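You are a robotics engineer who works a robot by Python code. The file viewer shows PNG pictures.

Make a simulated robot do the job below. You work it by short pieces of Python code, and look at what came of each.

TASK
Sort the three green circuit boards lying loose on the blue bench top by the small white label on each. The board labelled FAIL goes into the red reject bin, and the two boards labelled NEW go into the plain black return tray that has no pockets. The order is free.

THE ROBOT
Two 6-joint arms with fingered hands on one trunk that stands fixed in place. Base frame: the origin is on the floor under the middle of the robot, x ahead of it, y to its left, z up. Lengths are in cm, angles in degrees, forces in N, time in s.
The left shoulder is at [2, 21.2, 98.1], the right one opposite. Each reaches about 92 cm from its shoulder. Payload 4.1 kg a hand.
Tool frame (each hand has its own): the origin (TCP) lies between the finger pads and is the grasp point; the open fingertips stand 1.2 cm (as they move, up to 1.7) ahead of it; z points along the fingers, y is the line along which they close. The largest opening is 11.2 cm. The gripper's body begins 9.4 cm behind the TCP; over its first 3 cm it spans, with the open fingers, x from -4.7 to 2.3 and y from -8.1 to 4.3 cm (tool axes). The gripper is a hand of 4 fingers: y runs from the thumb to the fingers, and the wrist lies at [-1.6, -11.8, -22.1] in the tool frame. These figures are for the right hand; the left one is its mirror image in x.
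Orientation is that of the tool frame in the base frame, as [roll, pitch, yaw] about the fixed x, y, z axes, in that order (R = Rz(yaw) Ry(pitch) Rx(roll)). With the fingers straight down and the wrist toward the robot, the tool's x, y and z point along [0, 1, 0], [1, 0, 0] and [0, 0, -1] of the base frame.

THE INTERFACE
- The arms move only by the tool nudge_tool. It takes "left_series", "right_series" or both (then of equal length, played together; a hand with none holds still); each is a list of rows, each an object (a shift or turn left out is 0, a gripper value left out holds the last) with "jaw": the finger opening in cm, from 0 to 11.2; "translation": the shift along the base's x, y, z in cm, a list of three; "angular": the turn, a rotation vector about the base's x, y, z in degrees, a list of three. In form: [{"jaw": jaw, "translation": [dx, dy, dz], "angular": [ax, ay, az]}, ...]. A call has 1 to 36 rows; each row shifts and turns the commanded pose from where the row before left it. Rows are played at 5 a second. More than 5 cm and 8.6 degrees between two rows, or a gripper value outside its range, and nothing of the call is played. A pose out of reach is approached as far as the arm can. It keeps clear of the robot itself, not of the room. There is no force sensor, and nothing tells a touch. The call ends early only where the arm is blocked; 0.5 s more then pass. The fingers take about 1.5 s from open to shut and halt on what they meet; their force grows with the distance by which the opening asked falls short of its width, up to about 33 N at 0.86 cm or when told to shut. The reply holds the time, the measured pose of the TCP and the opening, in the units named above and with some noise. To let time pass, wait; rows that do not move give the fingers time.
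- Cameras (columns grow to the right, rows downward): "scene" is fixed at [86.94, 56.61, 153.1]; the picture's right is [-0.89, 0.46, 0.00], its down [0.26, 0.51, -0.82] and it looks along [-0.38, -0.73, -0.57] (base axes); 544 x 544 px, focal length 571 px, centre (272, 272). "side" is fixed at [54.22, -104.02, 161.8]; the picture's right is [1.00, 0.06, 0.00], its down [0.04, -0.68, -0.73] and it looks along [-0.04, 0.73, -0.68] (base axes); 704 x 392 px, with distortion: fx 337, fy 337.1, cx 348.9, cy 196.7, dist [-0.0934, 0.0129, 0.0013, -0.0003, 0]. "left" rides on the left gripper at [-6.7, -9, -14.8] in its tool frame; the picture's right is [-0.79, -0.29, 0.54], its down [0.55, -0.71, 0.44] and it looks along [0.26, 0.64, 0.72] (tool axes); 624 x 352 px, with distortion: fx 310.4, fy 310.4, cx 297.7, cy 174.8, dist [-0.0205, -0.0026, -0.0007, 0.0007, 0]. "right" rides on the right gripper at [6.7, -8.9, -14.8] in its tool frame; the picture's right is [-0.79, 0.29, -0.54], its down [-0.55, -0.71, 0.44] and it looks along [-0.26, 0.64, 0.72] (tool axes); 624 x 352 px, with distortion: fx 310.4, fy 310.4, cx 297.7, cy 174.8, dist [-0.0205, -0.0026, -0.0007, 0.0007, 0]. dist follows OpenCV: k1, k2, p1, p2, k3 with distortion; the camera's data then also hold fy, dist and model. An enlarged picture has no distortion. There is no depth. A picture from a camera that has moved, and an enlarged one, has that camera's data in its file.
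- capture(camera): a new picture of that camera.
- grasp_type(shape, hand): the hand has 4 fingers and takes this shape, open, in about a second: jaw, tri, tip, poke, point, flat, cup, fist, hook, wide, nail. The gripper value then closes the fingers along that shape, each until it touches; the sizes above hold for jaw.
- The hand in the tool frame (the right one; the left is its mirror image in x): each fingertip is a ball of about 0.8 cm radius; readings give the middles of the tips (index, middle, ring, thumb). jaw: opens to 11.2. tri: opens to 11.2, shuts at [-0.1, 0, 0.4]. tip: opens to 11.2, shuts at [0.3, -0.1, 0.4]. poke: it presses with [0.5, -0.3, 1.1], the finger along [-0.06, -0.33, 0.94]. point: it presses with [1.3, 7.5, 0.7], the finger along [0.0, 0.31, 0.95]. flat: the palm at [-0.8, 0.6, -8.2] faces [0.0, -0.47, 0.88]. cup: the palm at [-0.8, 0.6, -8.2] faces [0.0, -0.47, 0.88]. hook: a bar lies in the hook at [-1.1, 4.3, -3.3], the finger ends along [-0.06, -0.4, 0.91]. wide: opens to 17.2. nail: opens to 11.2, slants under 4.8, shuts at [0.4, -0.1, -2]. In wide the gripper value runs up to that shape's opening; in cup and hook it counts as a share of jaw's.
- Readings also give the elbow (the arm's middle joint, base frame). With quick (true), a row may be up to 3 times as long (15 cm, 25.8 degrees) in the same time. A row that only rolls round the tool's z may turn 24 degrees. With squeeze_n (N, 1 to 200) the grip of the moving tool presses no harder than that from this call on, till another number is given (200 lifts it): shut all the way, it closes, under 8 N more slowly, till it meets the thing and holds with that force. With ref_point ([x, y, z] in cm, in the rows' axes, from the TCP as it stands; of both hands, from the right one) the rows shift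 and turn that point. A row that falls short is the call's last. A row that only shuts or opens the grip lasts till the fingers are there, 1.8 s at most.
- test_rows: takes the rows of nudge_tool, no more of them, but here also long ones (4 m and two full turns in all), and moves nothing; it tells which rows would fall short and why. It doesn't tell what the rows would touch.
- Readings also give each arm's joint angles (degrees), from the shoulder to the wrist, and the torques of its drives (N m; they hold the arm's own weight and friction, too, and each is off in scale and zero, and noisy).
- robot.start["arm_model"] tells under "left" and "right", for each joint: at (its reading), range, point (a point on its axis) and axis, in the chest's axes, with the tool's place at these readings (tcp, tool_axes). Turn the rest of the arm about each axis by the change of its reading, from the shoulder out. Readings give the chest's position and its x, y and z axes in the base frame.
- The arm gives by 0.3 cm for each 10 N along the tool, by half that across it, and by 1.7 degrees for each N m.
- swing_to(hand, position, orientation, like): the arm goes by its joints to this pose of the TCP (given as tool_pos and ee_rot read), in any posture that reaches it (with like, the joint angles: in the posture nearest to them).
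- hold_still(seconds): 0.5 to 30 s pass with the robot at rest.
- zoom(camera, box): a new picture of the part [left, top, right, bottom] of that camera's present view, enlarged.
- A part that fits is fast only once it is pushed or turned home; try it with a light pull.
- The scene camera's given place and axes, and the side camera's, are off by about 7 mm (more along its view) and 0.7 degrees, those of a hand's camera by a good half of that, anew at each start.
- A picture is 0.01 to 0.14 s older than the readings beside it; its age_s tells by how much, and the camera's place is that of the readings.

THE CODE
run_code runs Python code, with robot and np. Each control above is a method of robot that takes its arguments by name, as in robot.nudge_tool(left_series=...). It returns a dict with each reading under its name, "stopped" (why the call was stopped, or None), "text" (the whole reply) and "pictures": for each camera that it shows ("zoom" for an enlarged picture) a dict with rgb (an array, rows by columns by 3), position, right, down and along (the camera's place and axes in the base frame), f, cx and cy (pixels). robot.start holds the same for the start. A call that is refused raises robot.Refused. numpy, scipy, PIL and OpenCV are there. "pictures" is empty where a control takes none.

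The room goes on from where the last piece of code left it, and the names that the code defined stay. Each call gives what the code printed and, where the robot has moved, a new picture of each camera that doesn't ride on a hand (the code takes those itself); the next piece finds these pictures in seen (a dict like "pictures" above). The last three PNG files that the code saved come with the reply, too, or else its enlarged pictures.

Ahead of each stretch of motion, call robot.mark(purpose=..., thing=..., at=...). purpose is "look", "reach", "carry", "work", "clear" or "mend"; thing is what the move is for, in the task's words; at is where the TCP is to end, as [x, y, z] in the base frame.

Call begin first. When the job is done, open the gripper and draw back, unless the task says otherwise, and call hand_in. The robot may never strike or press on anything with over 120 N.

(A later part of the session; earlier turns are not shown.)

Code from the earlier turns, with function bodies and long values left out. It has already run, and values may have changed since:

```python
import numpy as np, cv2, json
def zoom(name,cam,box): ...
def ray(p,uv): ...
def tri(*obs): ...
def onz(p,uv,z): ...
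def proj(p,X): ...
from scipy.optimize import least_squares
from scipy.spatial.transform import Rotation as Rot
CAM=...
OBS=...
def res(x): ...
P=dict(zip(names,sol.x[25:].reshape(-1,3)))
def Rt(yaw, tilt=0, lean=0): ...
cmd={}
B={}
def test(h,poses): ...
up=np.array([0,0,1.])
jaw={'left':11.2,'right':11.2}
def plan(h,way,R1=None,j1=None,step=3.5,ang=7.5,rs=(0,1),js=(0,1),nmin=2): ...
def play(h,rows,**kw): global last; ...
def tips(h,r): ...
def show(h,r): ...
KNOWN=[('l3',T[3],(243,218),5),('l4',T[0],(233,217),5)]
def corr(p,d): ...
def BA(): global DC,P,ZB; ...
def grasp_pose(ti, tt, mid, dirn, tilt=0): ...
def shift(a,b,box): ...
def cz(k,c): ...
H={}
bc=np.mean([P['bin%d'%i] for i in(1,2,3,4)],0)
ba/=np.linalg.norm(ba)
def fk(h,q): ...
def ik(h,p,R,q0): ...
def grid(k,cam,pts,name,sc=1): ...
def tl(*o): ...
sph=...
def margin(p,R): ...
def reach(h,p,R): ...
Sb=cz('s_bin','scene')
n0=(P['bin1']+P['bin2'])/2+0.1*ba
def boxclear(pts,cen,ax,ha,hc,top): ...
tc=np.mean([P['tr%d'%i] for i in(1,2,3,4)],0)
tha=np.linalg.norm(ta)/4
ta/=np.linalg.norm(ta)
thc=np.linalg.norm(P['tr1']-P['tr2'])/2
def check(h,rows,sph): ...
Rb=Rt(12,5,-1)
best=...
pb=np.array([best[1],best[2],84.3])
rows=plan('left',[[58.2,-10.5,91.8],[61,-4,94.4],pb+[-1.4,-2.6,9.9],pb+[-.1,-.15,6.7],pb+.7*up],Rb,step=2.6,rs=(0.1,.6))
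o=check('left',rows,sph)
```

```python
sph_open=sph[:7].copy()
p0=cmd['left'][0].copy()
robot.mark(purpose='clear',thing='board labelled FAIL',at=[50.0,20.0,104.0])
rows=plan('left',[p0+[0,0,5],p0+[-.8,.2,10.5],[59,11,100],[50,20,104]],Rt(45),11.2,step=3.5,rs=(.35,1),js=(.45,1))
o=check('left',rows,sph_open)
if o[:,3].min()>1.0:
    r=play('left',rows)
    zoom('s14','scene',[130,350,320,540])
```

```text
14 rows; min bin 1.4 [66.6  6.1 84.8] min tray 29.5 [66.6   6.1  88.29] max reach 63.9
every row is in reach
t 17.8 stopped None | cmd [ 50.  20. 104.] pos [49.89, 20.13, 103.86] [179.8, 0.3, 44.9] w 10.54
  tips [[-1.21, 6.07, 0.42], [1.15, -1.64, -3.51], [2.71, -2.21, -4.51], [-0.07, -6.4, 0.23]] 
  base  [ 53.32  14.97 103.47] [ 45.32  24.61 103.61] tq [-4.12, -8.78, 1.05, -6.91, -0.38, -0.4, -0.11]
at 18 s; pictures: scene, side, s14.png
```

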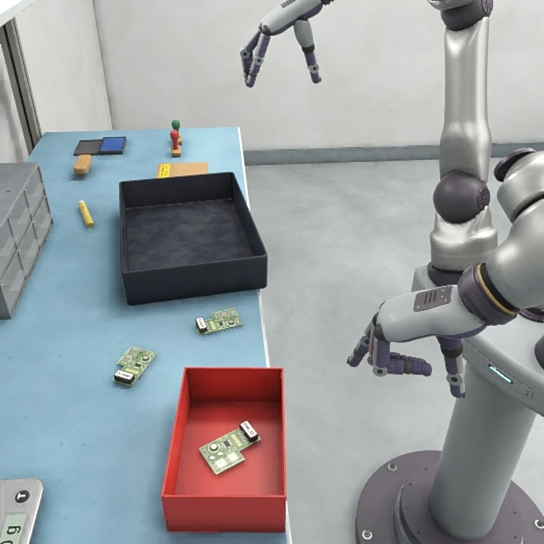

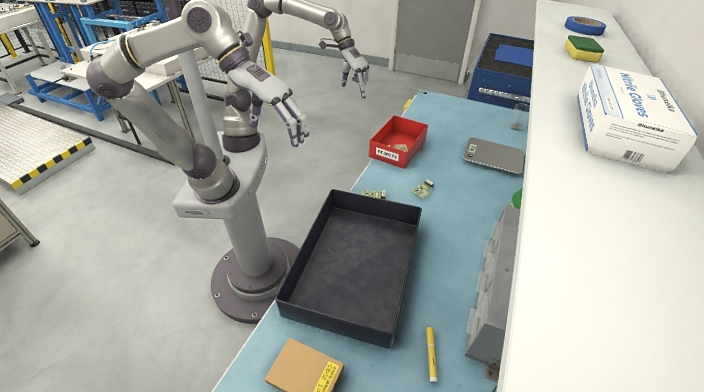

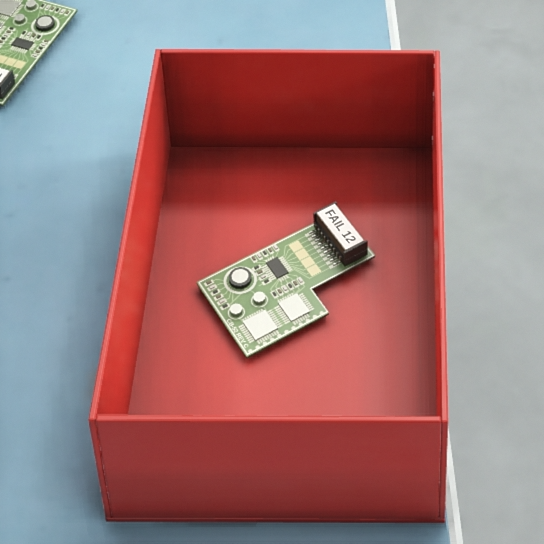

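```python
TI,TT=np.array([.92,2.91,-1.98]),np.array([.12,-3.04,-1.73])
sphR=sph_open*[-1,1,1,1];sphR=np.r_[sphR,[[*TI,.8],[*TT,.8]]]
def pose32(yaw,tilt,lean=1.2,zt=85.8):
    b=B['32'];R=Rt(yaw,tilt,lean);d=R.apply(TI-TT)
    mid=b['A']+(5.65-(d@b['u'])/2)*b['u']+1.72*b['v'];mid[2]=zt
    return mid-R.apply((TI+TT)/2),R
for yaw,t in((42.3,4),(42.3,5),(42.3,6),(42.3,7),(44,5)):
    p,R=pose32(yaw,t);hv=p+4*up-1.5*B['32']['u']
    q,e=ik('right',p,R,robot.start['right_joint angles'])
    print(yaw,t,p,round(reach('right',p,R),2),round(reach('right',hv,R),2),q,round(e,3),(p+R.apply(np.array([TI,TT])))[:,2],fk('right',q)[2][3])
    print('   ',test('right',[(hv,R),(p,R),(p+2.5*up,R)]).split('\n')[0])
```

```text
42.3 4 [ 75.56 -15.52  83.91] 65.15 64.51 [-15.07  69.46   0.    50.62 -60.72  57.91  92.65] 0.0 [85.89 85.71] [ 36.89 -15.68 110.4 ]
    every row is in reach
42.3 5 [ 75.59 -15.5   83.91] 64.84 64.21 [-14.85  68.44   0.    52.95 -61.58  56.29  94.53] 0.0 [85.9 85.7] [ 36.75 -16.07 110.94]
    every row is in reach
42.3 6 [ 75.61 -15.47  83.9 ] 64.54 63.9 [-14.62  67.5    0.    55.12 -62.48  54.74  96.37] 0.0 [85.9 85.7] [ 36.62 -16.44 111.43]
    every row is in reach
42.3 7 [ 75.64 -15.45  83.89] 64.23 63.6 [-14.38  66.62   0.    57.16 -63.42  53.23  98.2 ] 0.0 [85.91 85.69] [ 36.49 -16.8  111.87]
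    every row is in reach
44 5 [ 75.53 -15.56  83.91] 64.55 63.92 [-14.54  67.45   0.    54.99 -62.2   54.58  94.07] 0.0 [85.9 85.7] [ 36.62 -16.5  111.44]
    every row is in reach
at 18 s; pictures: scene, side
```

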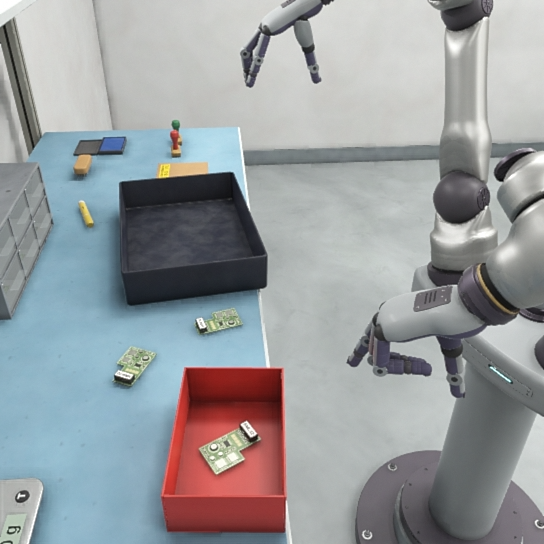

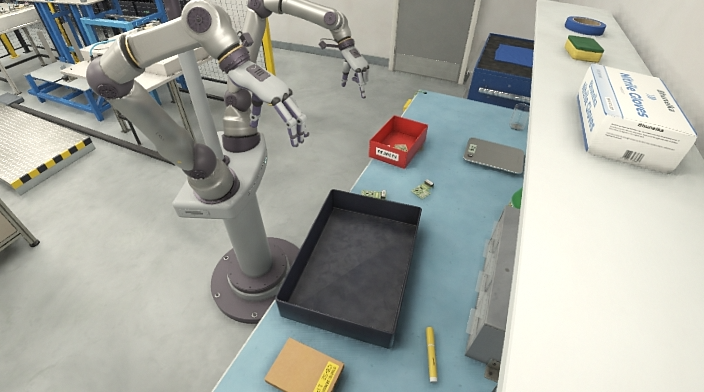

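```python
for yaw,t in((42.3,2),(42.3,0),(39,2),(39,0),(36,2)):
    p,R=pose32(yaw,t);hv=p+4*up-1.0*B['32']['u']
    q,e=ik('right',p,R,robot.start['right_joint angles']);q2,e2=ik('right',hv,R,q)
    print(yaw,t,p,round(reach('right',p,R),2),q,round(e,3),q2[3],round(e2,3))
    print('   ',test('right',[(hv,R),(p,R),(p+2.5*up,R)]).split('\n')[0])
```

```text
42.3 2 [ 75.51 -15.57  83.93] 65.76 [-15.5   71.82   0.    45.27 -59.09  61.35  88.68] 0.0 46.94682098176977 0.0
    every row is in reach
42.3 0 [ 75.46 -15.61  83.94] 66.38 [-15.91  74.95   0.    38.19 -57.44  65.37  84.03] 0.0 40.72466485979558 0.0
    every row is in reach
39 2 [ 75.62 -15.43  83.93] 66.39 [-16.02  75.15   0.    38.05 -57.53  65.73  88.02] 0.0 40.6916652923977 0.0
    every row is in reach
39 0 [ 75.57 -15.47  83.94] 67.03 [-16.46  81.6    0.    23.34 -55.08  72.13  79.85] 0.075 16.59079511523058 0.0
    right hand would fall short: row 3 (row 3: the arm is stretched; short by 1.8 cm and 0.0 degrees; no clear posture reaches the last pose from here; it does with the tool turned by [9.0, -12.0, 0.0] degrees about the base axes)
36 2 [ 75.72 -15.31  83.93] 66.99 [-16.55  81.71   0.    23.34 -55.15  72.31  83.61] 0.049 15.226500994567285 0.0
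    right hand would fall short: row 3 (row 3: the arm is stretched; short by 1.8 cm and 0.0 degrees; no clear posture reaches the last pose from here; it does with the tool turned by [9.0, -12.0, 0.0] degrees about the base axes)
at 18 s; pictures: scene, side
```

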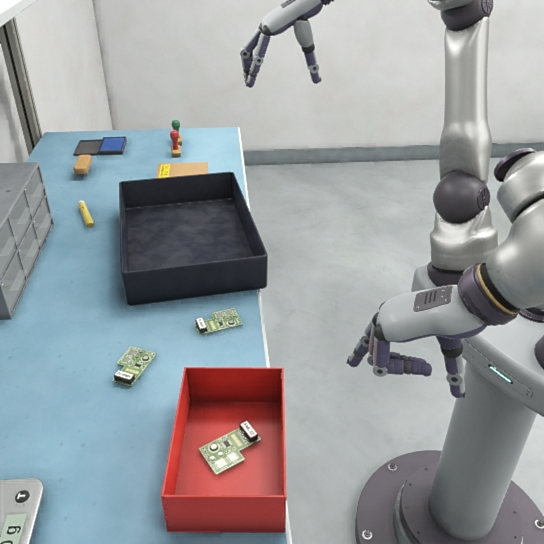

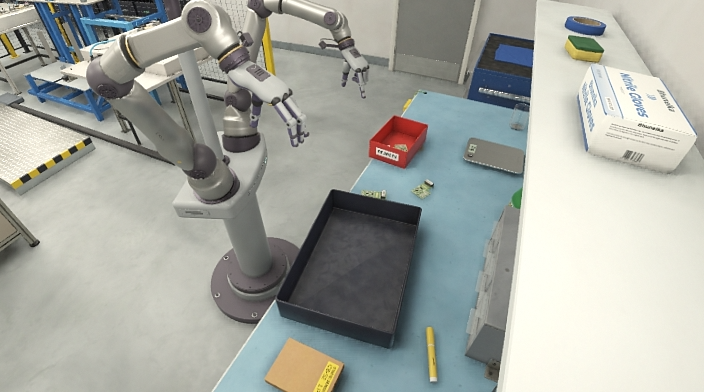

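```python
p32,R32=pose32(40,2.5);hv=p32+3.2*up-0.4*B['32']['u']
robot.mark(purpose='reach',thing='board labelled NEW (32)',at=[float(x) for x in p32])
rows=plan('right',[[60,-24.5,104],[72.3,-17.2,93],hv],R32,4.5,step=4.2,rs=(0,.85),js=(0,.7))
o=check('right',rows,sphR)
if min(o[:,3].min(),o[:,4].min())>2.5:
    r=robot.grasp_type(shape='nail',hand='right')
    r=play('right',rows)
    zoom('r2','right',[200,120,440,340]);zoom('s15','scene',[80,300,200,420]);zoom('t15','side',[385,145,465,215])
    for k,c in(('r2','right'),('s15','scene')): print(k,proj(cz(k,c),np.array([P['32'+c] for c in 'ABCDEF']+[P['32lab']])).tolist().__len__(),proj(cz(k,c),np.array([P['32'+c] for c in 'ABCDEF']+[P['32lab']])),proj(cz(k,c),tips('right',r)[[0,3]]))
```

```text
18 rows; min bin 5.33 [ 75.3  -15.73  87.12] min tray 10.15 [ 68.89 -19.12  96.79] max reach 66.2
every row is in reach
t 22.9 stopped None | cmd [ 75.3  -15.73  87.12] pos [75.05, -15.75, 86.89] [-178.7, -2.3, 40.1] w 4.53
  tips [[0.84, 2.99, -1.91], [-1.08, -1.5, -3.5], [-2.72, -2.17, -4.47], [0.12, -3.0, -1.88]] 
  base  [ 77.59 -17.58  88.76] [ 73.18 -13.46  88.84] tq [-9.54, -24.54, 0.63, -5.66, -1.54, -0.21, 0.08]
r2 7 [[319.78 281.74]
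 [342.58 172.24]
 [260.76 125.37]
 [249.6  156.85]
 [171.01 113.12]
 [133.46 187.78]
 [185.46 150.39]] [[292.14  96.01]
 [258.72 249.86]]
s15 7 [[349.16 242.09]
 [231.05 209.67]
 [165.58 287.26]
 [204.59 298.44]
 [147.41 367.16]
 [230.81 391.78]
 [199.47 339.65]] [[157.69 227.3 ]
 [309.02 257.74]]
at 23 s; pictures: scene, side, r2.png, s15.png, t15.png
```

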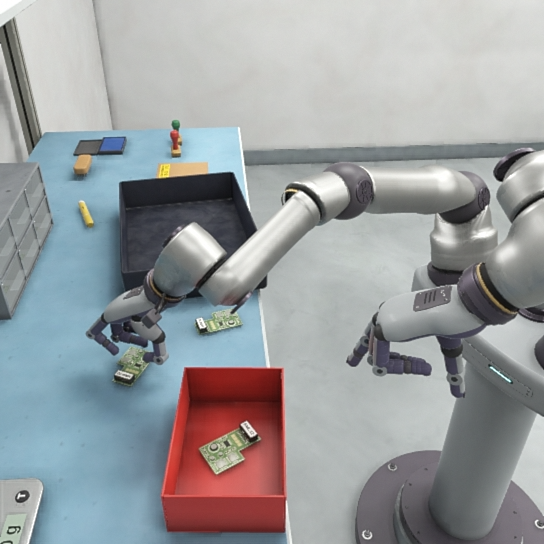

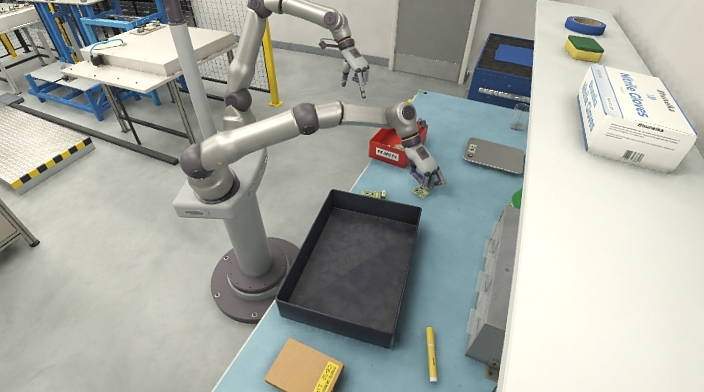

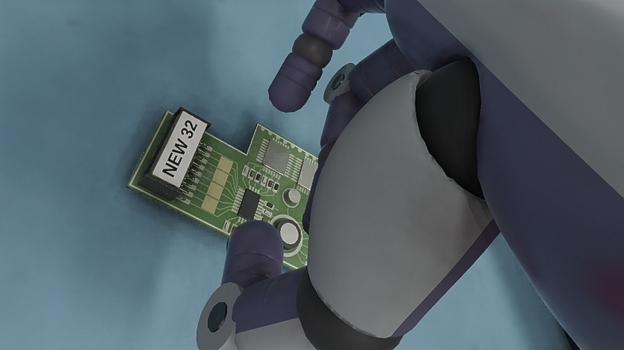

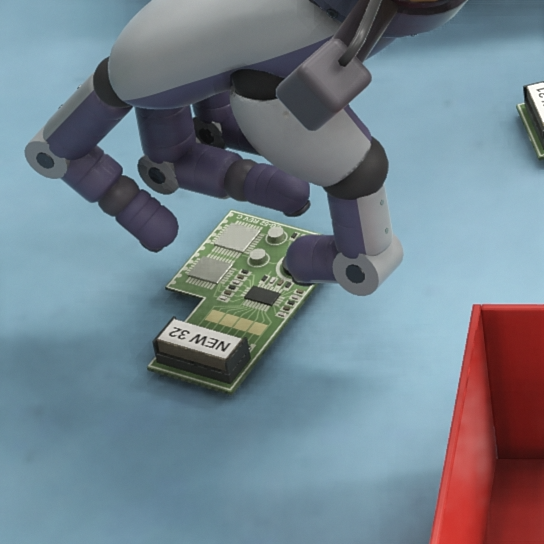

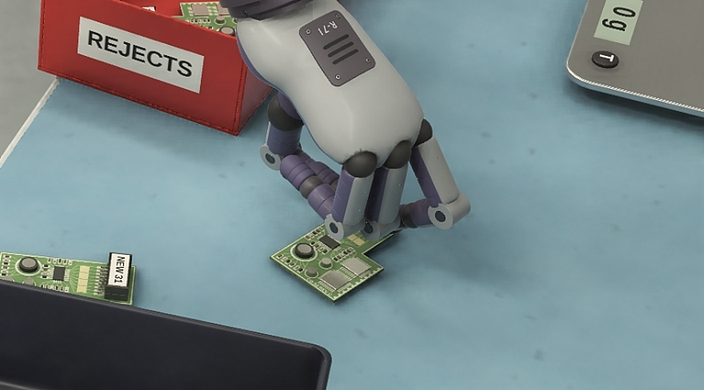

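```python
CAM.update(r2='right',s15='scene')
for n,uv in {'32C':(257,123),'32D':(247,155),'32E':(166,111),'32F':(128,186),'32lab':(181,148)}.items(): OBS[n]['r2']=uv
T=tips('right',last)
KNOWN+=[('r2',T[0],(289,92),3),('r2',T[3],(255,247),3),('s15',T[0],(156,227),4),('s15',T[3],(306,257),4)]
BA()
Rn=Rot.from_euler('xyz',last['right_ee_rot'],degrees=True);pn=np.array(last['right_tool_pos'])
S,Tt,Rc=cz('s15','scene'),cz('t15','side'),cz('r2','right')
print('middle PIP',tl((S,(157,176)),(Rc,(339,82))),tl((S,(157,176)),(Tt,(371,228))))
print('thumb IP',tl((S,(355,273)),(Rc,(217,317))),tl((S,(355,273)),(Tt,(270,157))))
print('index PIP',tl((S,(45,160)),(Tt,(440,215))))
b=B['32'];print((T-b['A'])@np.array([b['u'],b['v'],up]).T)
```

```text
[[ 0.01  0.13  0.01  0.37  0.01 -0.48]
 [ 0.06 -0.02  0.76 -0.04  0.22  0.2 ]
 [-0.08 -0.2   0.2  -0.2  -0.3   0.08]
 [ 0.56  0.23 -0.11  0.13  0.02  0.05]] zb 85.27824233380277 +- 0.10968607357980839 rms 0.43690363041783215
32 [ 76.11 -14.93  85.27] 42.5 sd [0.05 0.09 0.11] [[0.02, 5.18], [4.61, 5.15], [4.59, 3.47], [8.38, 3.44], [8.35, -0.0]]
f [ 57.06 -11.47  85.27] 177.9 sd [0.05 0.07 0.11] [[0.01, 5.09], [4.53, 5.16], [4.53, 3.46], [8.32, 3.44], [8.3, 0.0]]
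31 [ 59.68 -20.27  85.27] -6.0 sd [0.06 0.08 0.11] [[0.02, 5.15], [4.55, 5.15], [4.67, 3.47], [8.34, 3.48], [8.32, -0.0]]
middle PIP (array([-0.32,  3.63, -3.25]), array([0.04, 0.04])) (array([-1.11,  3.67, -2.68]), array([0.49, 0.49]))
thumb IP (array([ 0.78, -5.44, -2.48]), array([0., 0.])) (array([-0.37, -5.26, -1.65]), array([0.55, 0.55]))
index PIP (array([ 1.37,  6.44, -4.35]), array([0.5, 0.5]))
[[ 4.95  4.67  3.49]
 [ 3.15  0.14  5.11]
 [ 1.5  -0.58  6.02]
 [ 4.48 -1.35  3.57]]
at 23 s; pictures: none, as the robot has not moved
```

```python
ft=np.array(last['right_fingertips']);TI,TT=ft[0],ft[3]
p32,R32=pose32(40,2.5,0.3,85.62);print(p32,(p32+R32.apply(np.array([TI,TT]))-b['A'])@np.array([b['u'],b['v'],up]).T)
rows=plan('right',[p32+1.5*up,p32+.35*up],R32,step=1.1)+[{'translation':[0,0,-.35]}]
o=check('right',rows,sphR)
r=play('right',rows)
T=tips('right',r);print((T-b['A'])@np.array([b['u'],b['v'],up]).T)
zoom('r3','right',[220,140,400,320]);zoom('s16','scene',[85,315,175,405])
```

```text
[ 75.63 -15.34  83.71] [[ 5.65  4.73  0.36]
 [ 5.19 -1.29  0.33]]
5 rows; min bin 4.96 [ 75.63 -15.34  84.06] min tray 11.62 [ 75.36 -15.67  86.93] max reach 66.2
every row is in reach
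t 24.0 stopped None | cmd [ 75.63 -15.34  83.71] pos [75.74, -15.36, 84.09] [-179.7, -3.0, 40.2] w 4.51
  tips [[0.84, 2.99, -1.91], [-1.08, -1.5, -3.5], [-2.72, -2.17, -4.47], [0.03, -2.89, -1.8]] 
  base  [ 78.24 -17.17  86.03] [ 73.83 -13.2   85.9 ] tq [-6.08, -19.68, 0.69, -3.59, -0.6, -0.16, 0.05]
[[ 5.71  4.81  0.75]
 [ 3.88  0.25  2.26]
 [ 2.22 -0.48  3.15]
 [ 5.13 -1.1   0.63]]
at 24 s; pictures: scene, side, r3.png, s16.png
```

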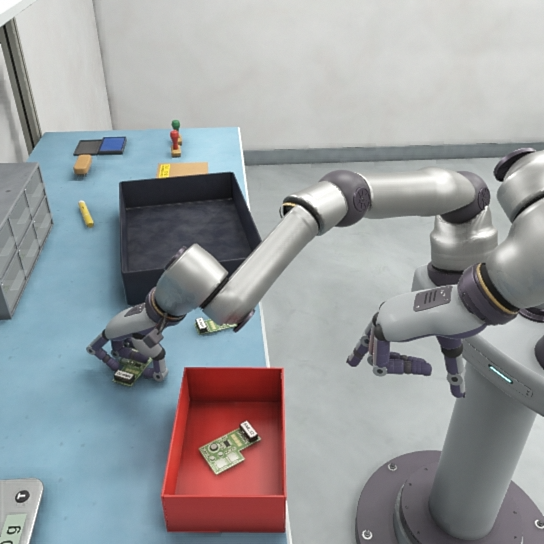

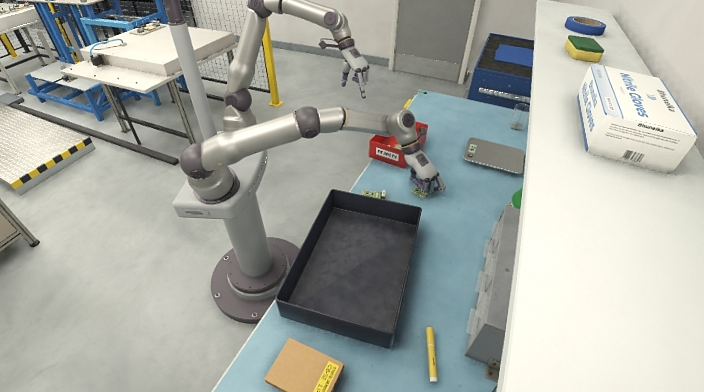

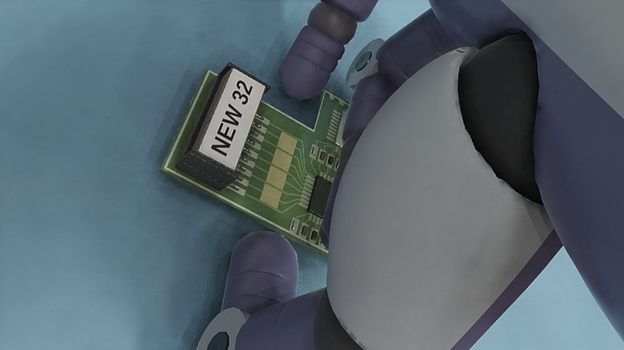

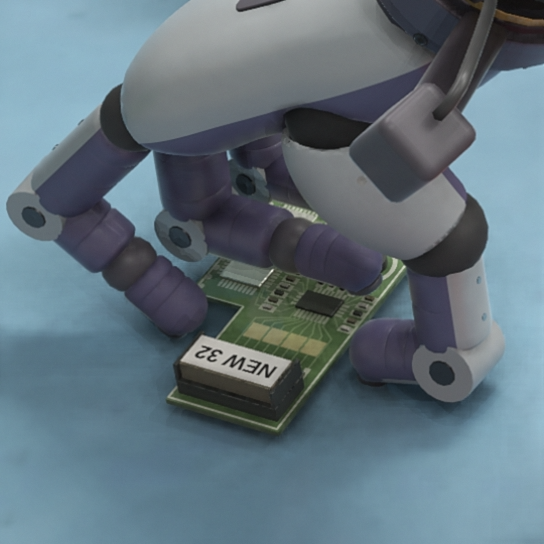

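```python
r=play('right',[{'jaw':0}],squeeze_n=5)
zoom('r4','right',[220,140,400,320]);zoom('s17','scene',[85,315,175,405])
```

```text
t 25.1 stopped None | cmd [ 75.63 -15.34  83.71] pos [75.82, -15.44, 84.01] [-179.7, -3.0, 40.2] w 3.04
  tips [[0.93, 2.13, -1.99], [-1.07, -1.73, -3.76], [-2.78, -2.17, -4.93], [0.14, -2.48, -1.96]] 
  base  [ 77.83 -16.54  86.03] [ 74.25 -13.53  85.99] tq [-8.05, -22.34, 0.66, -4.54, -0.99, -0.08, 0.04]
at 25 s; pictures: scene, side, r4.png, s17.png
```

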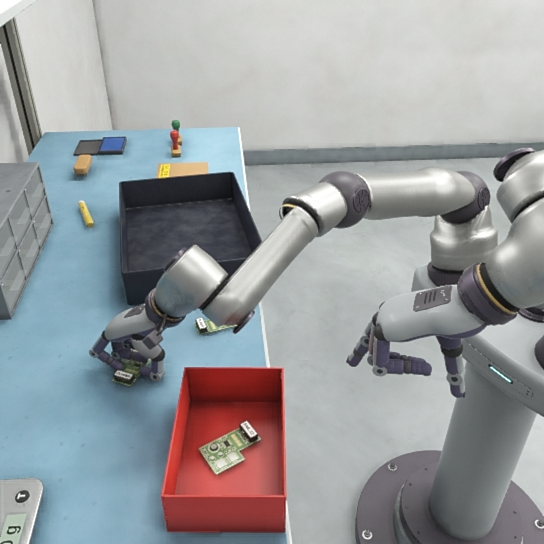

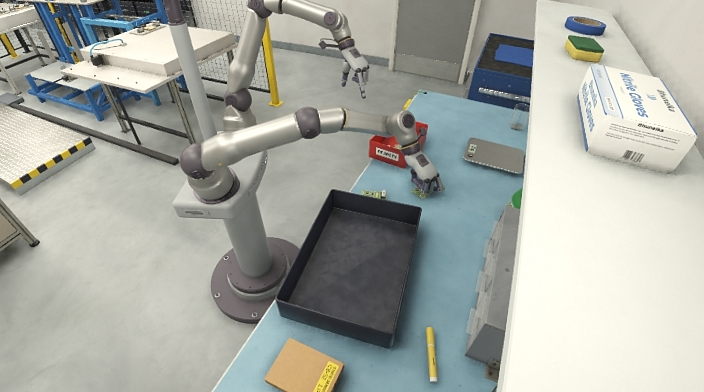

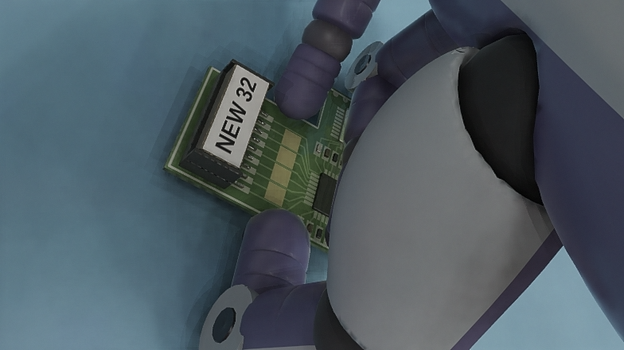

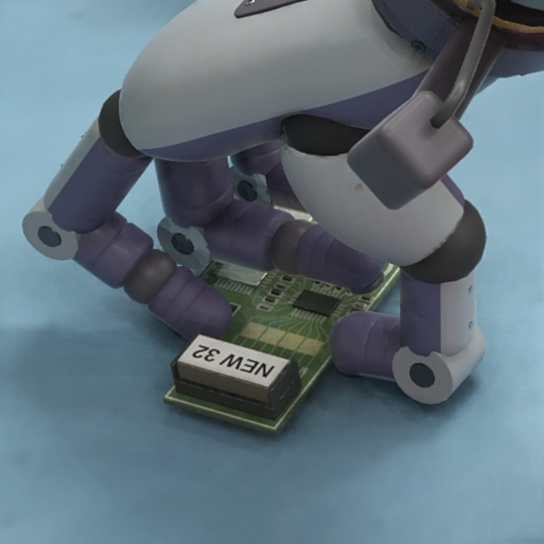

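```python
robot.mark(purpose='carry',thing='board labelled NEW (32)',at=[58.0,-48.0,84.4])
rows=[{'translation':t} for t in([0,0,.5],[-.05,0,.8],[-.15,-.05,.8],[-.25,-.1,.8])]
print(robot.test_rows(right_series=rows)['text'].split('\n')[0])
r=play('right',rows)
zoom('r5','right',[220,140,400,320]);zoom('s18','scene',[85,305,175,395]);zoom('t18','side',[390,155,460,205])
```

```text
every row is in reach
t 26.4 stopped None | cmd [ 75.18 -15.49  86.61] pos [75.31, -15.48, 86.57] [-179.6, -2.8, 40.2] w 2.48
  tips [[0.81, 1.7, -2.14], [-1.1, -1.98, -5.03], [-2.81, -2.19, -6.15], [0.14, -2.0, -2.14]] 
  base  [ 76.96 -16.33  88.74] [ 74.06 -13.94  88.73] tq [-9.31, -23.86, 0.71, -6.18, -1.41, -0.04, 0.0]
at 27 s; pictures: scene, side, r5.png, s18.png, t18.png
```

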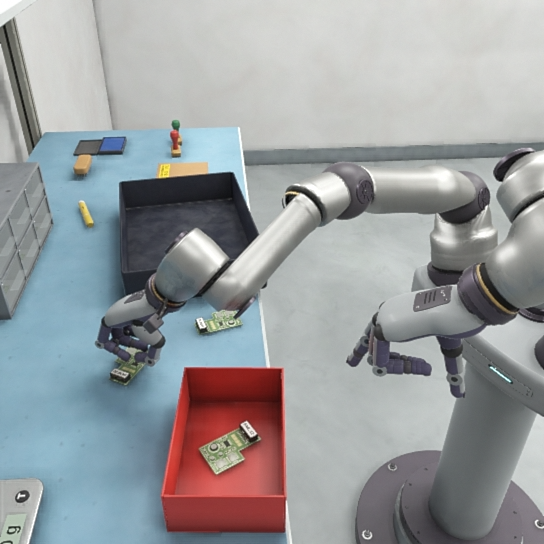

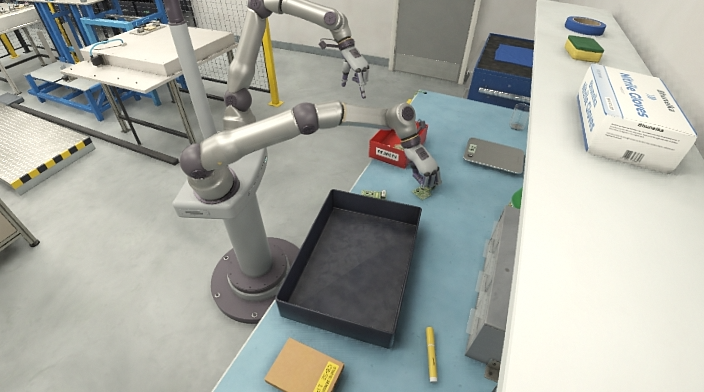

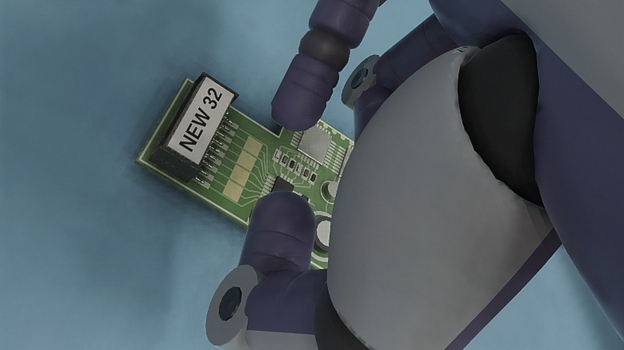

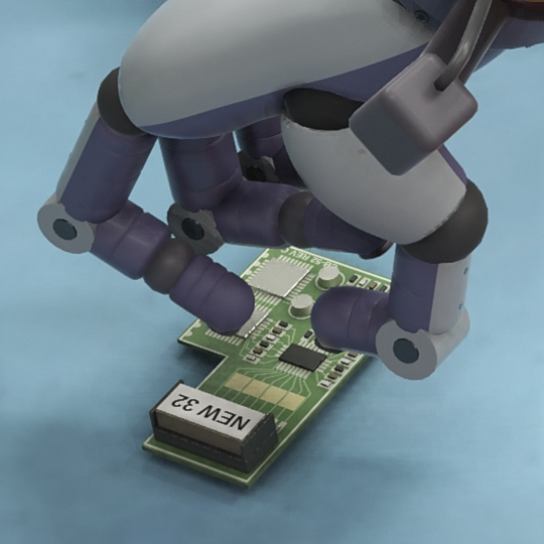

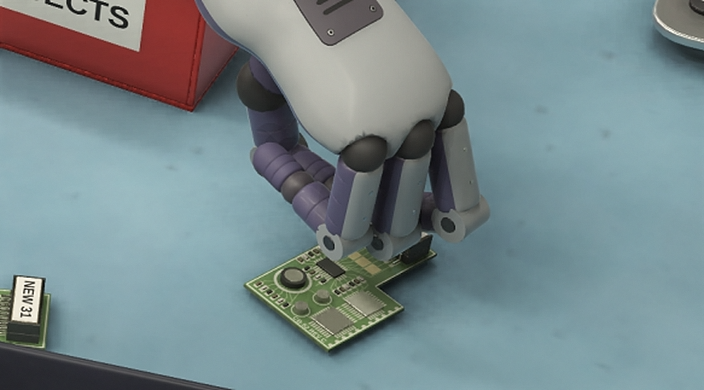

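```python
S,Tt,Rc=cz('s18','scene'),cz('t18','side'),cz('r5','right')
N={}
for n,o in dict(A=[(Tt,(245,285))],B=[(Tt,(329,349))],C=[(S,(179,339)),(Tt,(402,307))],E=[(S,(143,446)),(Rc,(188,79)),(Tt,(436,254))],F=[(S,(247,484)),(Rc,(137,160))]).items():
    print(n,P['32'+n],[onz(c,uv,ZB) for c,uv in o],tri(*o)[0] if len(o)>1 else '')
zoom('s19','scene',[100,325,160,385]);zoom('r6','right',[270,190,350,280]);zoom('s20','scene',[335,310,475,410])
```

```text
A [ 70.78 -17.48  85.27] [array([ 71.05, -17.77,  85.28])] 
B [ 74.3  -21.29  85.28] [array([ 74.28, -21.69,  85.28])] 
C [ 77.66 -18.16  85.28] [array([ 77.8 , -18.85,  85.28]), array([ 77.73, -18.85,  85.28])] [ 77.76 -18.85  85.27]
E [ 79.29 -14.36  85.28] [array([ 79.73, -15.15,  85.28]), array([ 79.7 , -15.09,  85.28]), array([ 79.69, -15.25,  85.28])] [ 79.72 -15.17  85.22]
F [ 76.95 -11.84  85.28] [array([ 77.59, -12.49,  85.28]), array([ 77.6 , -12.34,  85.28])] [ 77.59 -12.29  85.45]
at 27 s; pictures: s19.png, r6.png, s20.png
```

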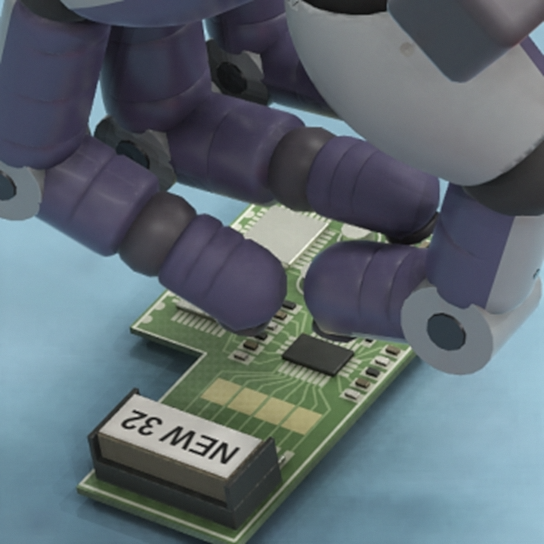

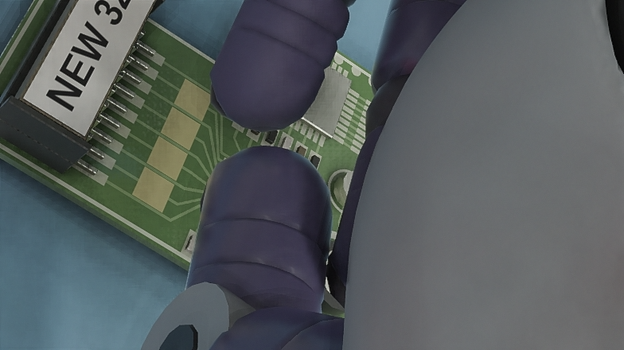

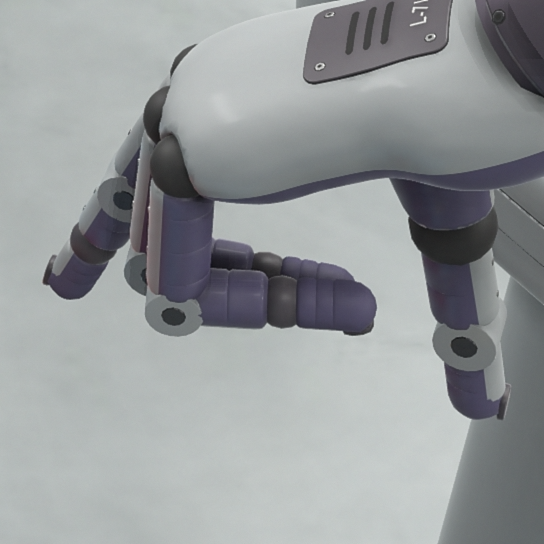

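```python
loc={'A':(0,0),'B':(0,5.15),'C':(4.57,5.15),'D':(4.57,3.46),'E':(8.34,3.45),'F':(8.34,0)}
def fit_board(obs,z,x0):
    def f(x):
        u=np.array([np.cos(x[2]),np.sin(x[2]),0]);v=np.array([u[1],-u[0],0]);A=np.array([x[0],x[1],z])
        return np.concatenate([proj(c,A+loc[n][0]*u+loc[n][1]*v)[0]-uv for n,c,uv in obs])
    s=least_squares(f,x0);x=s.x;u=np.array([np.cos(x[2]),np.sin(x[2]),0])
    print('fit rms',np.sqrt(np.mean(s.fun**2)).round(2),x[:2],np.degrees(x[2]).round(1))
    return dict(A=np.array([x[0],x[1],z]),u=u,v=np.array([u[1],-u[0],0]),ang=np.degrees(x[2]))
B['32']=b=fit_board([('A',Tt,(245,285)),('B',Tt,(329,349)),('C',S,(179,339)),('C',Tt,(402,307)),('E',S,(143,446)),('E',Rc,(188,79)),('F',S,(247,484)),('F',Rc,(137,160))],ZB,[71,-17.7,.7])
mid=b['A']+7.38*b['u']+1.72*b['v'];mid[2]=85.95
ti,tt=np.array([.85,2.3,.45]),np.array([.1,-2.3,.4])
for t in(12,14,16):
    p,R=grasp_pose(ti,tt,mid,b['v'],t);hv=p+4*up-1.2*b['u']
    q,e=ik('right',p,R,last['right_joint angles']);q2,e2=ik('right',hv,R,q)
    print(t,p,R.as_euler('xyz',degrees=True),q,round(e,3),q2[3],round(e2,3),test('right',[(hv,R),(p,R),(p+2.5*up-.4*b['u'],R)]).split('\n')[0])
```

```text
fit rms 1.31 [ 71.05 -17.62] 38.4
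12 [ 77.42 -14.66  86.27] [-178.65  -11.94   28.97] [-16.75  75.08   0.    35.49 -57.76  65.57 100.42] 0.0 40.07600679099265 0.0 every row is in reach
14 [ 77.41 -14.66  86.25] [-178.31  -13.91   28.89] [-16.29  71.2    0.    44.48 -60.09  60.97 106.3 ] 0.0 47.33063825578465 0.0 every row is in reach
16 [ 77.4  -14.67  86.23] [-177.96  -15.88   28.8 ] [-15.81  68.54   0.    50.7  -62.29  57.3  111.03] 0.0 52.92046239518901 0.0 every row is in reach
at 27 s; pictures: scene, side
```

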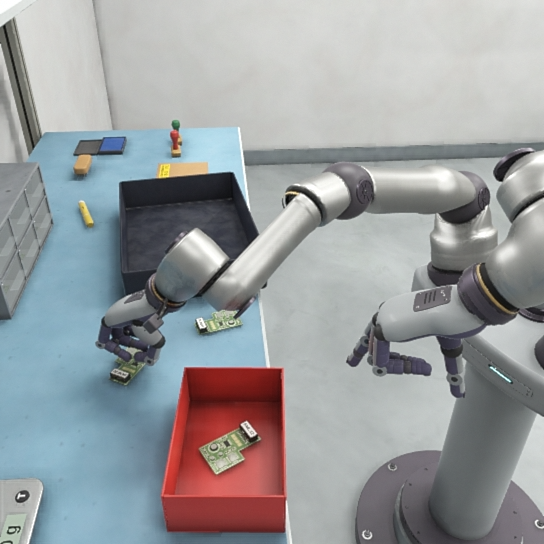

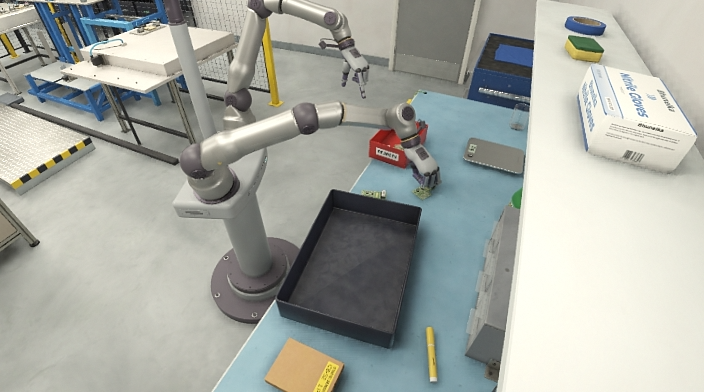

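```python
p32,R32=grasp_pose(ti,tt,mid,b['v'],14)
robot.mark(purpose='mend',thing='board labelled NEW (32)',at=[float(x) for x in p32])
hv=p32+3.8*up-0.8*b['u']
rows=plan('right',[hv],R32,step=1.6,ang=5)
o=check('right',rows,sphR)
r=play('right',rows)
r=robot.grasp_type(shape='tip',hand='right');jaw['right']=11.2;show('right',r)
rows=plan('right',[p32+2*up-0.2*b['u']],R32,4.8,step=.5,nmin=5)
r=play('right',rows,squeeze_n=10)
zoom('r7','right',[200,120,440,340]);zoom('s21','scene',[75,300,185,410]);zoom('t21','side',[390,150,470,210])
T=tips('right',r);print((T-b['A'])@np.array([b['u'],b['v'],up]).T)
for k,c in(('r7','right'),('s21','scene')): print(k,proj(cz(k,c),np.array([b['A']+loc[n][0]*b['u']+loc[n][1]*b['v'] for n in 'ABCDEF'])),proj(cz(k,c),T[[0,3]]))
```

```text
4 rows; min bin 5.01 [ 75.29 -15.47  86.83] min tray 11.73 [ 75.66 -15.39  87.63] max reach 65.8
every row is in reach
t 28.7 stopped None | cmd [ 76.78 -15.16  90.05] pos [76.63, -15.22, 90.19] [-178.2, -13.6, 29.1] w 0.01
  tips [[0.66, 0.32, -1.99], [-1.07, -1.85, -4.34], [-2.71, -2.44, -5.41], [0.04, -0.85, -2.08]] 
  base  [ 76.97 -15.47  92.27] [ 75.85 -14.76  92.25] tq [-9.0, -23.6, 0.69, -6.09, -1.49, -0.17, -0.03]
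t 29.6 stopped None | cmd [ 76.78 -15.16  90.05] pos [76.63, -15.22, 90.16] [-178.2, -13.5, 29.1] w 10.17
  tips [[1.11, 5.79, 0.38], [-1.12, -1.54, -3.55], [-2.73, -2.21, -4.54], [0.06, -6.02, 0.33]] 
  base  [ 80.5  -19.68  89.87] [73.78 -9.91 90.04] tq [-9.26, -24.07, 0.63, -5.84, -1.48, -0.18, 0.02]
t 31.2 stopped None | cmd [ 77.25 -14.79  88.25] pos [77.26, -14.84, 88.19] [-178.2, -13.5, 29.1] w 5.05
  tips [[0.9, 3.09, 0.51], [-1.06, -1.59, -3.55], [-2.64, -2.14, -4.66], [0.0, -3.49, 0.34]] 
  base  [ 79.64 -17.03  87.81] [ 75.61 -11.76  87.97] tq [-9.48, -24.9, 0.77, -5.78, -1.55, -0.25, 0.07]
[[ 7.1   4.88  2.53]
 [ 4.99 -0.08  6.16]
 [ 3.3  -0.88  6.89]
 [ 7.22 -1.76  2.69]]
r7 [[376.25 287.88]
 [379.2  178.43]
 [292.01 150.97]
 [287.06 183.54]
 [206.46 159.44]
 [185.66 236.39]] [[256.37 112.57]
 [219.45 272.71]]
s21 [[397.08 263.63]
 [275.27 221.95]
 [195.47 303.04]
 [235.92 317.52]
 [166.76 389.82]
 [252.52 421.75]] [[143.29 297.46]
 [307.06 356.2 ]]
at 31 s; pictures: scene, side, r7.png, s21.png, t21.png
```

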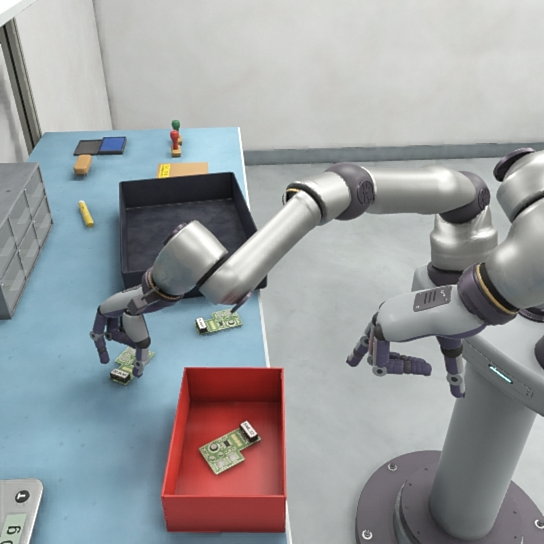

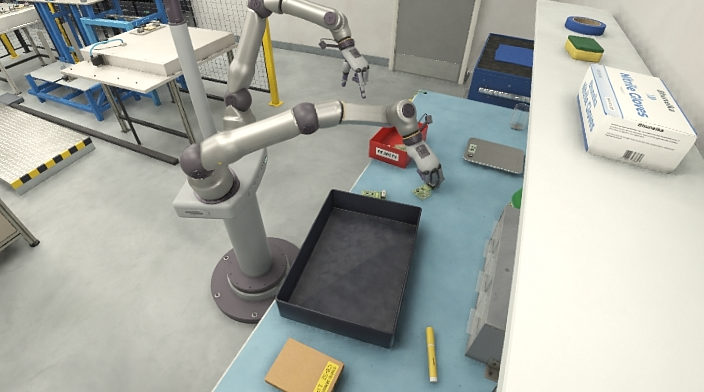

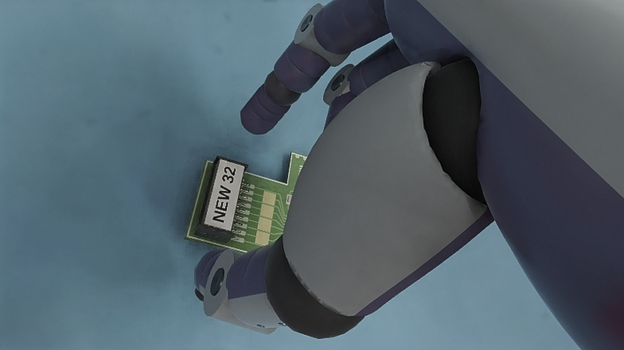

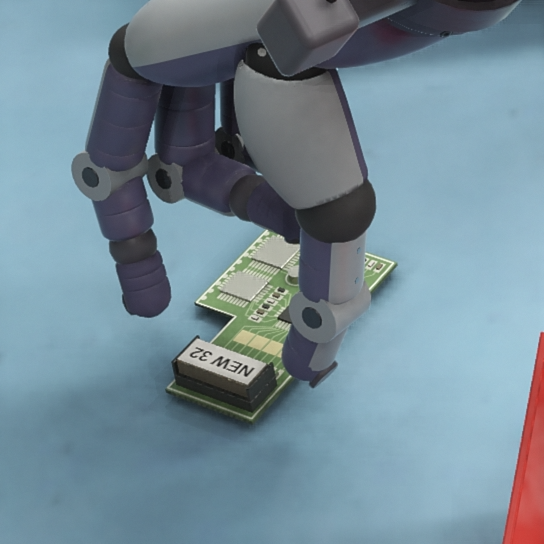

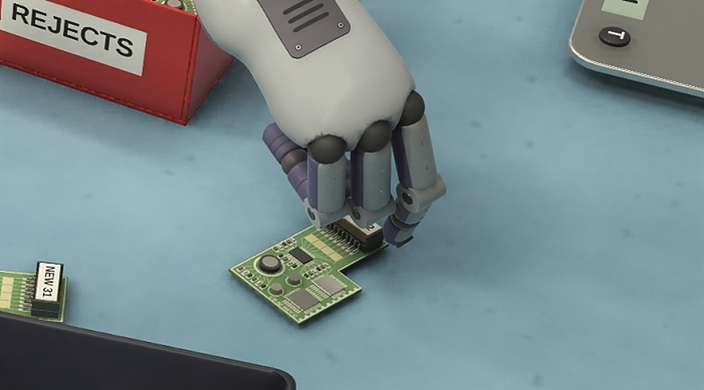

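```python
tgt=cmd['right'][0]-1.92*up+0.2*b['u']+0.08*b['v']
r=play('right',plan('right',[tgt],step=.7))
T=tips('right',r);print((T-b['A'])@np.array([b['u'],b['v'],up]).T)
zoom('s22','scene',[85,325,165,405])
ok=abs((T[0]-b['A'])@b['u']-7.38)<.3 and abs((T[3]-b['A'])@b['u']-7.38)<.3 and T[[0,3],2].max()<86.15
print(ok)
if ok:
    r=play('right',[{'jaw':0}],squeeze_n=10)
    T=tips('right',r);print((T-b['A'])@np.array([b['u'],b['v'],up]).T)
    zoom('r8','right',[170,140,350,320]);zoom('s23','scene',[85,325,165,405])
```

```text
t 32.4 stopped None | cmd [ 77.46 -14.73  86.33] pos [77.46, -14.71, 86.46] [-178.2, -13.6, 29.0] w 4.86
  tips [[0.9, 3.09, 0.51], [-1.13, -1.58, -3.48], [-2.74, -2.2, -4.61], [-0.04, -3.4, 0.28]] 
  base  [ 79.84 -16.9   86.08] [ 75.81 -11.73  86.28] tq [-9.44, -24.22, 0.81, -6.24, -1.42, -0.06, 0.01]
[[ 7.33  4.9   0.8 ]
 [ 5.17 -0.06  4.35]
 [ 3.46 -0.94  5.08]
 [ 7.39 -1.65  1.  ]]
False
at 32 s; pictures: scene, side, s22.png
```

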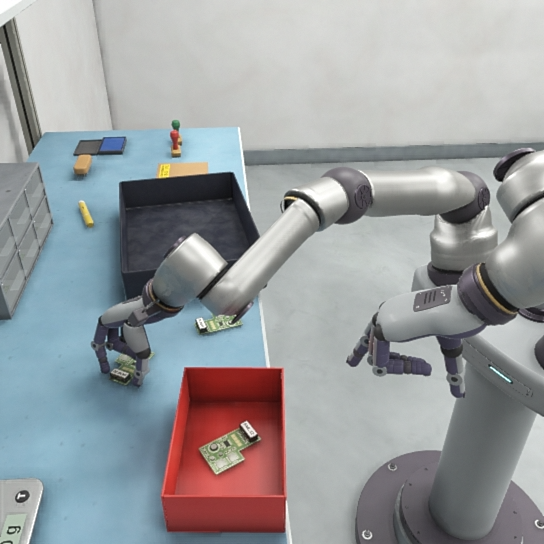

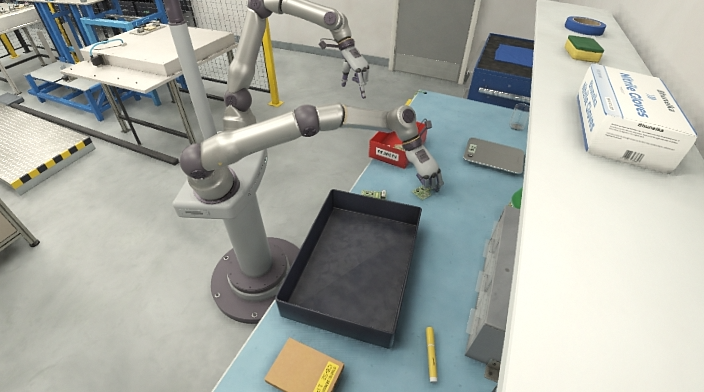

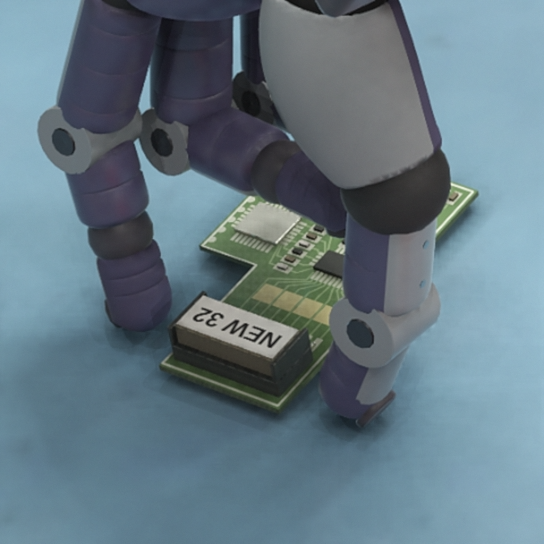

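```python
r=play('right',[{'translation':[0,0,-.27]},{'jaw':0}],squeeze_n=10)
T=tips('right',r);print((T-b['A'])@np.array([b['u'],b['v'],up]).T)
zoom('r8','right',[170,140,350,320]);zoom('s23','scene',[85,325,165,405])
```

```text
t 33.3 stopped None | cmd [ 77.46 -14.73  86.06] pos [77.42, -14.72, 86.25] [-178.1, -13.7, 29.1] w 3.63
  tips [[0.8, 2.36, 0.43], [-1.13, -1.58, -3.48], [-2.74, -2.2, -4.61], [0.09, -2.87, 0.43]] 
  base  [ 79.34 -16.33  85.95] [ 76.16 -12.12  85.95] tq [-7.32, -21.68, 0.73, -4.28, -1.21, -0.02, -0.02]
[[ 7.3   4.15  0.67]
 [ 5.12 -0.07  4.13]
 [ 3.41 -0.94  4.87]
 [ 7.43 -1.13  0.67]]
at 34 s; pictures: scene, side, r8.png, s23.png
```

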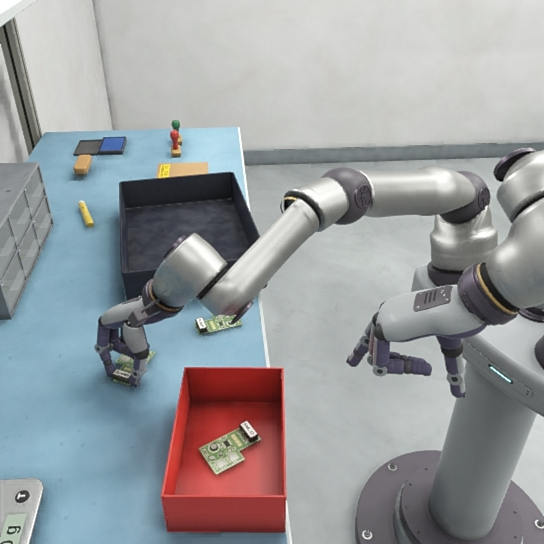

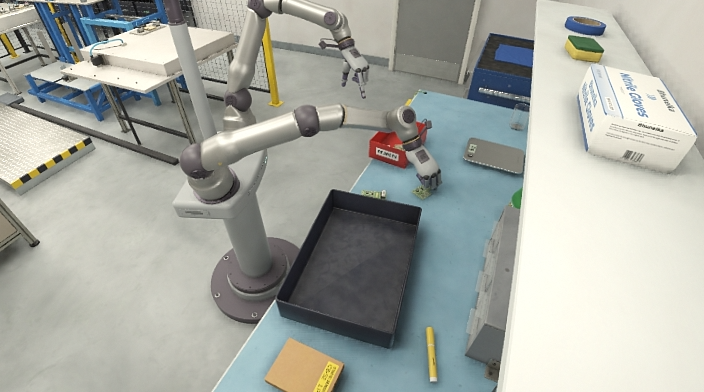

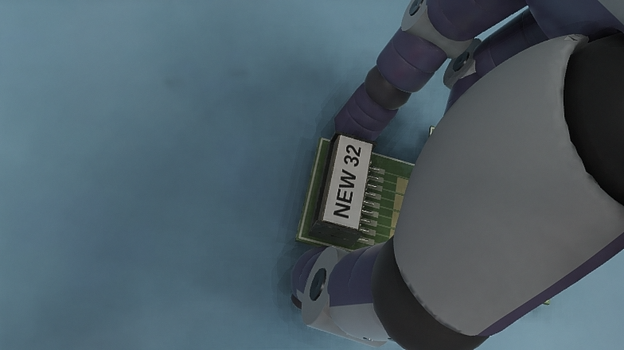

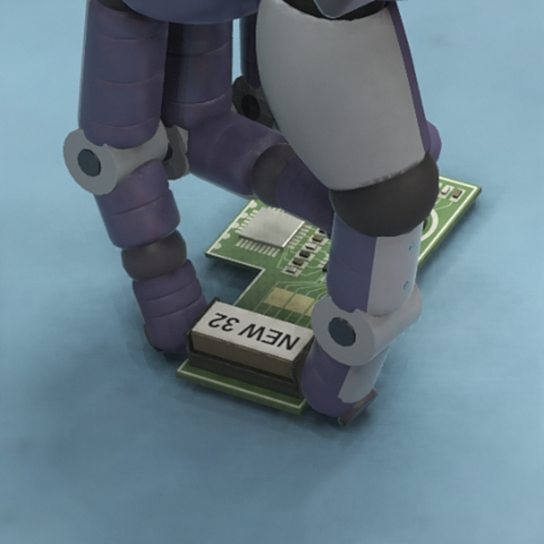

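```python
r=robot.hold_still(seconds=0.5);last=r;show('right',r)
T=tips('right',r);print((T-b['A'])@np.array([b['u'],b['v'],up]).T)
zoom('r9','right',[190,180,300,290]);zoom('s24','scene',[95,340,160,405])
```

```text
t 34.1 stopped None | cmd [ 77.46 -14.73  86.06] pos [77.41, -14.68, 86.24] [-177.9, -13.7, 29.0] w 2.64
  tips [[0.81, 1.7, 0.38], [-1.05, -1.74, -3.91], [-2.76, -2.32, -4.92], [-0.04, -2.5, 0.22]] 
  base  [ 79.01 -15.72  86.  ] [ 76.19 -12.49  86.11] tq [-6.88, -21.15, 0.77, -4.58, -1.2, 0.2, -0.06]
[[ 7.42  3.46  0.72]
 [ 5.14 -0.24  4.57]
 [ 3.35 -1.09  5.17]
 [ 7.22 -0.82  0.83]]
at 34 s; pictures: scene, side, r9.png, s24.png
```

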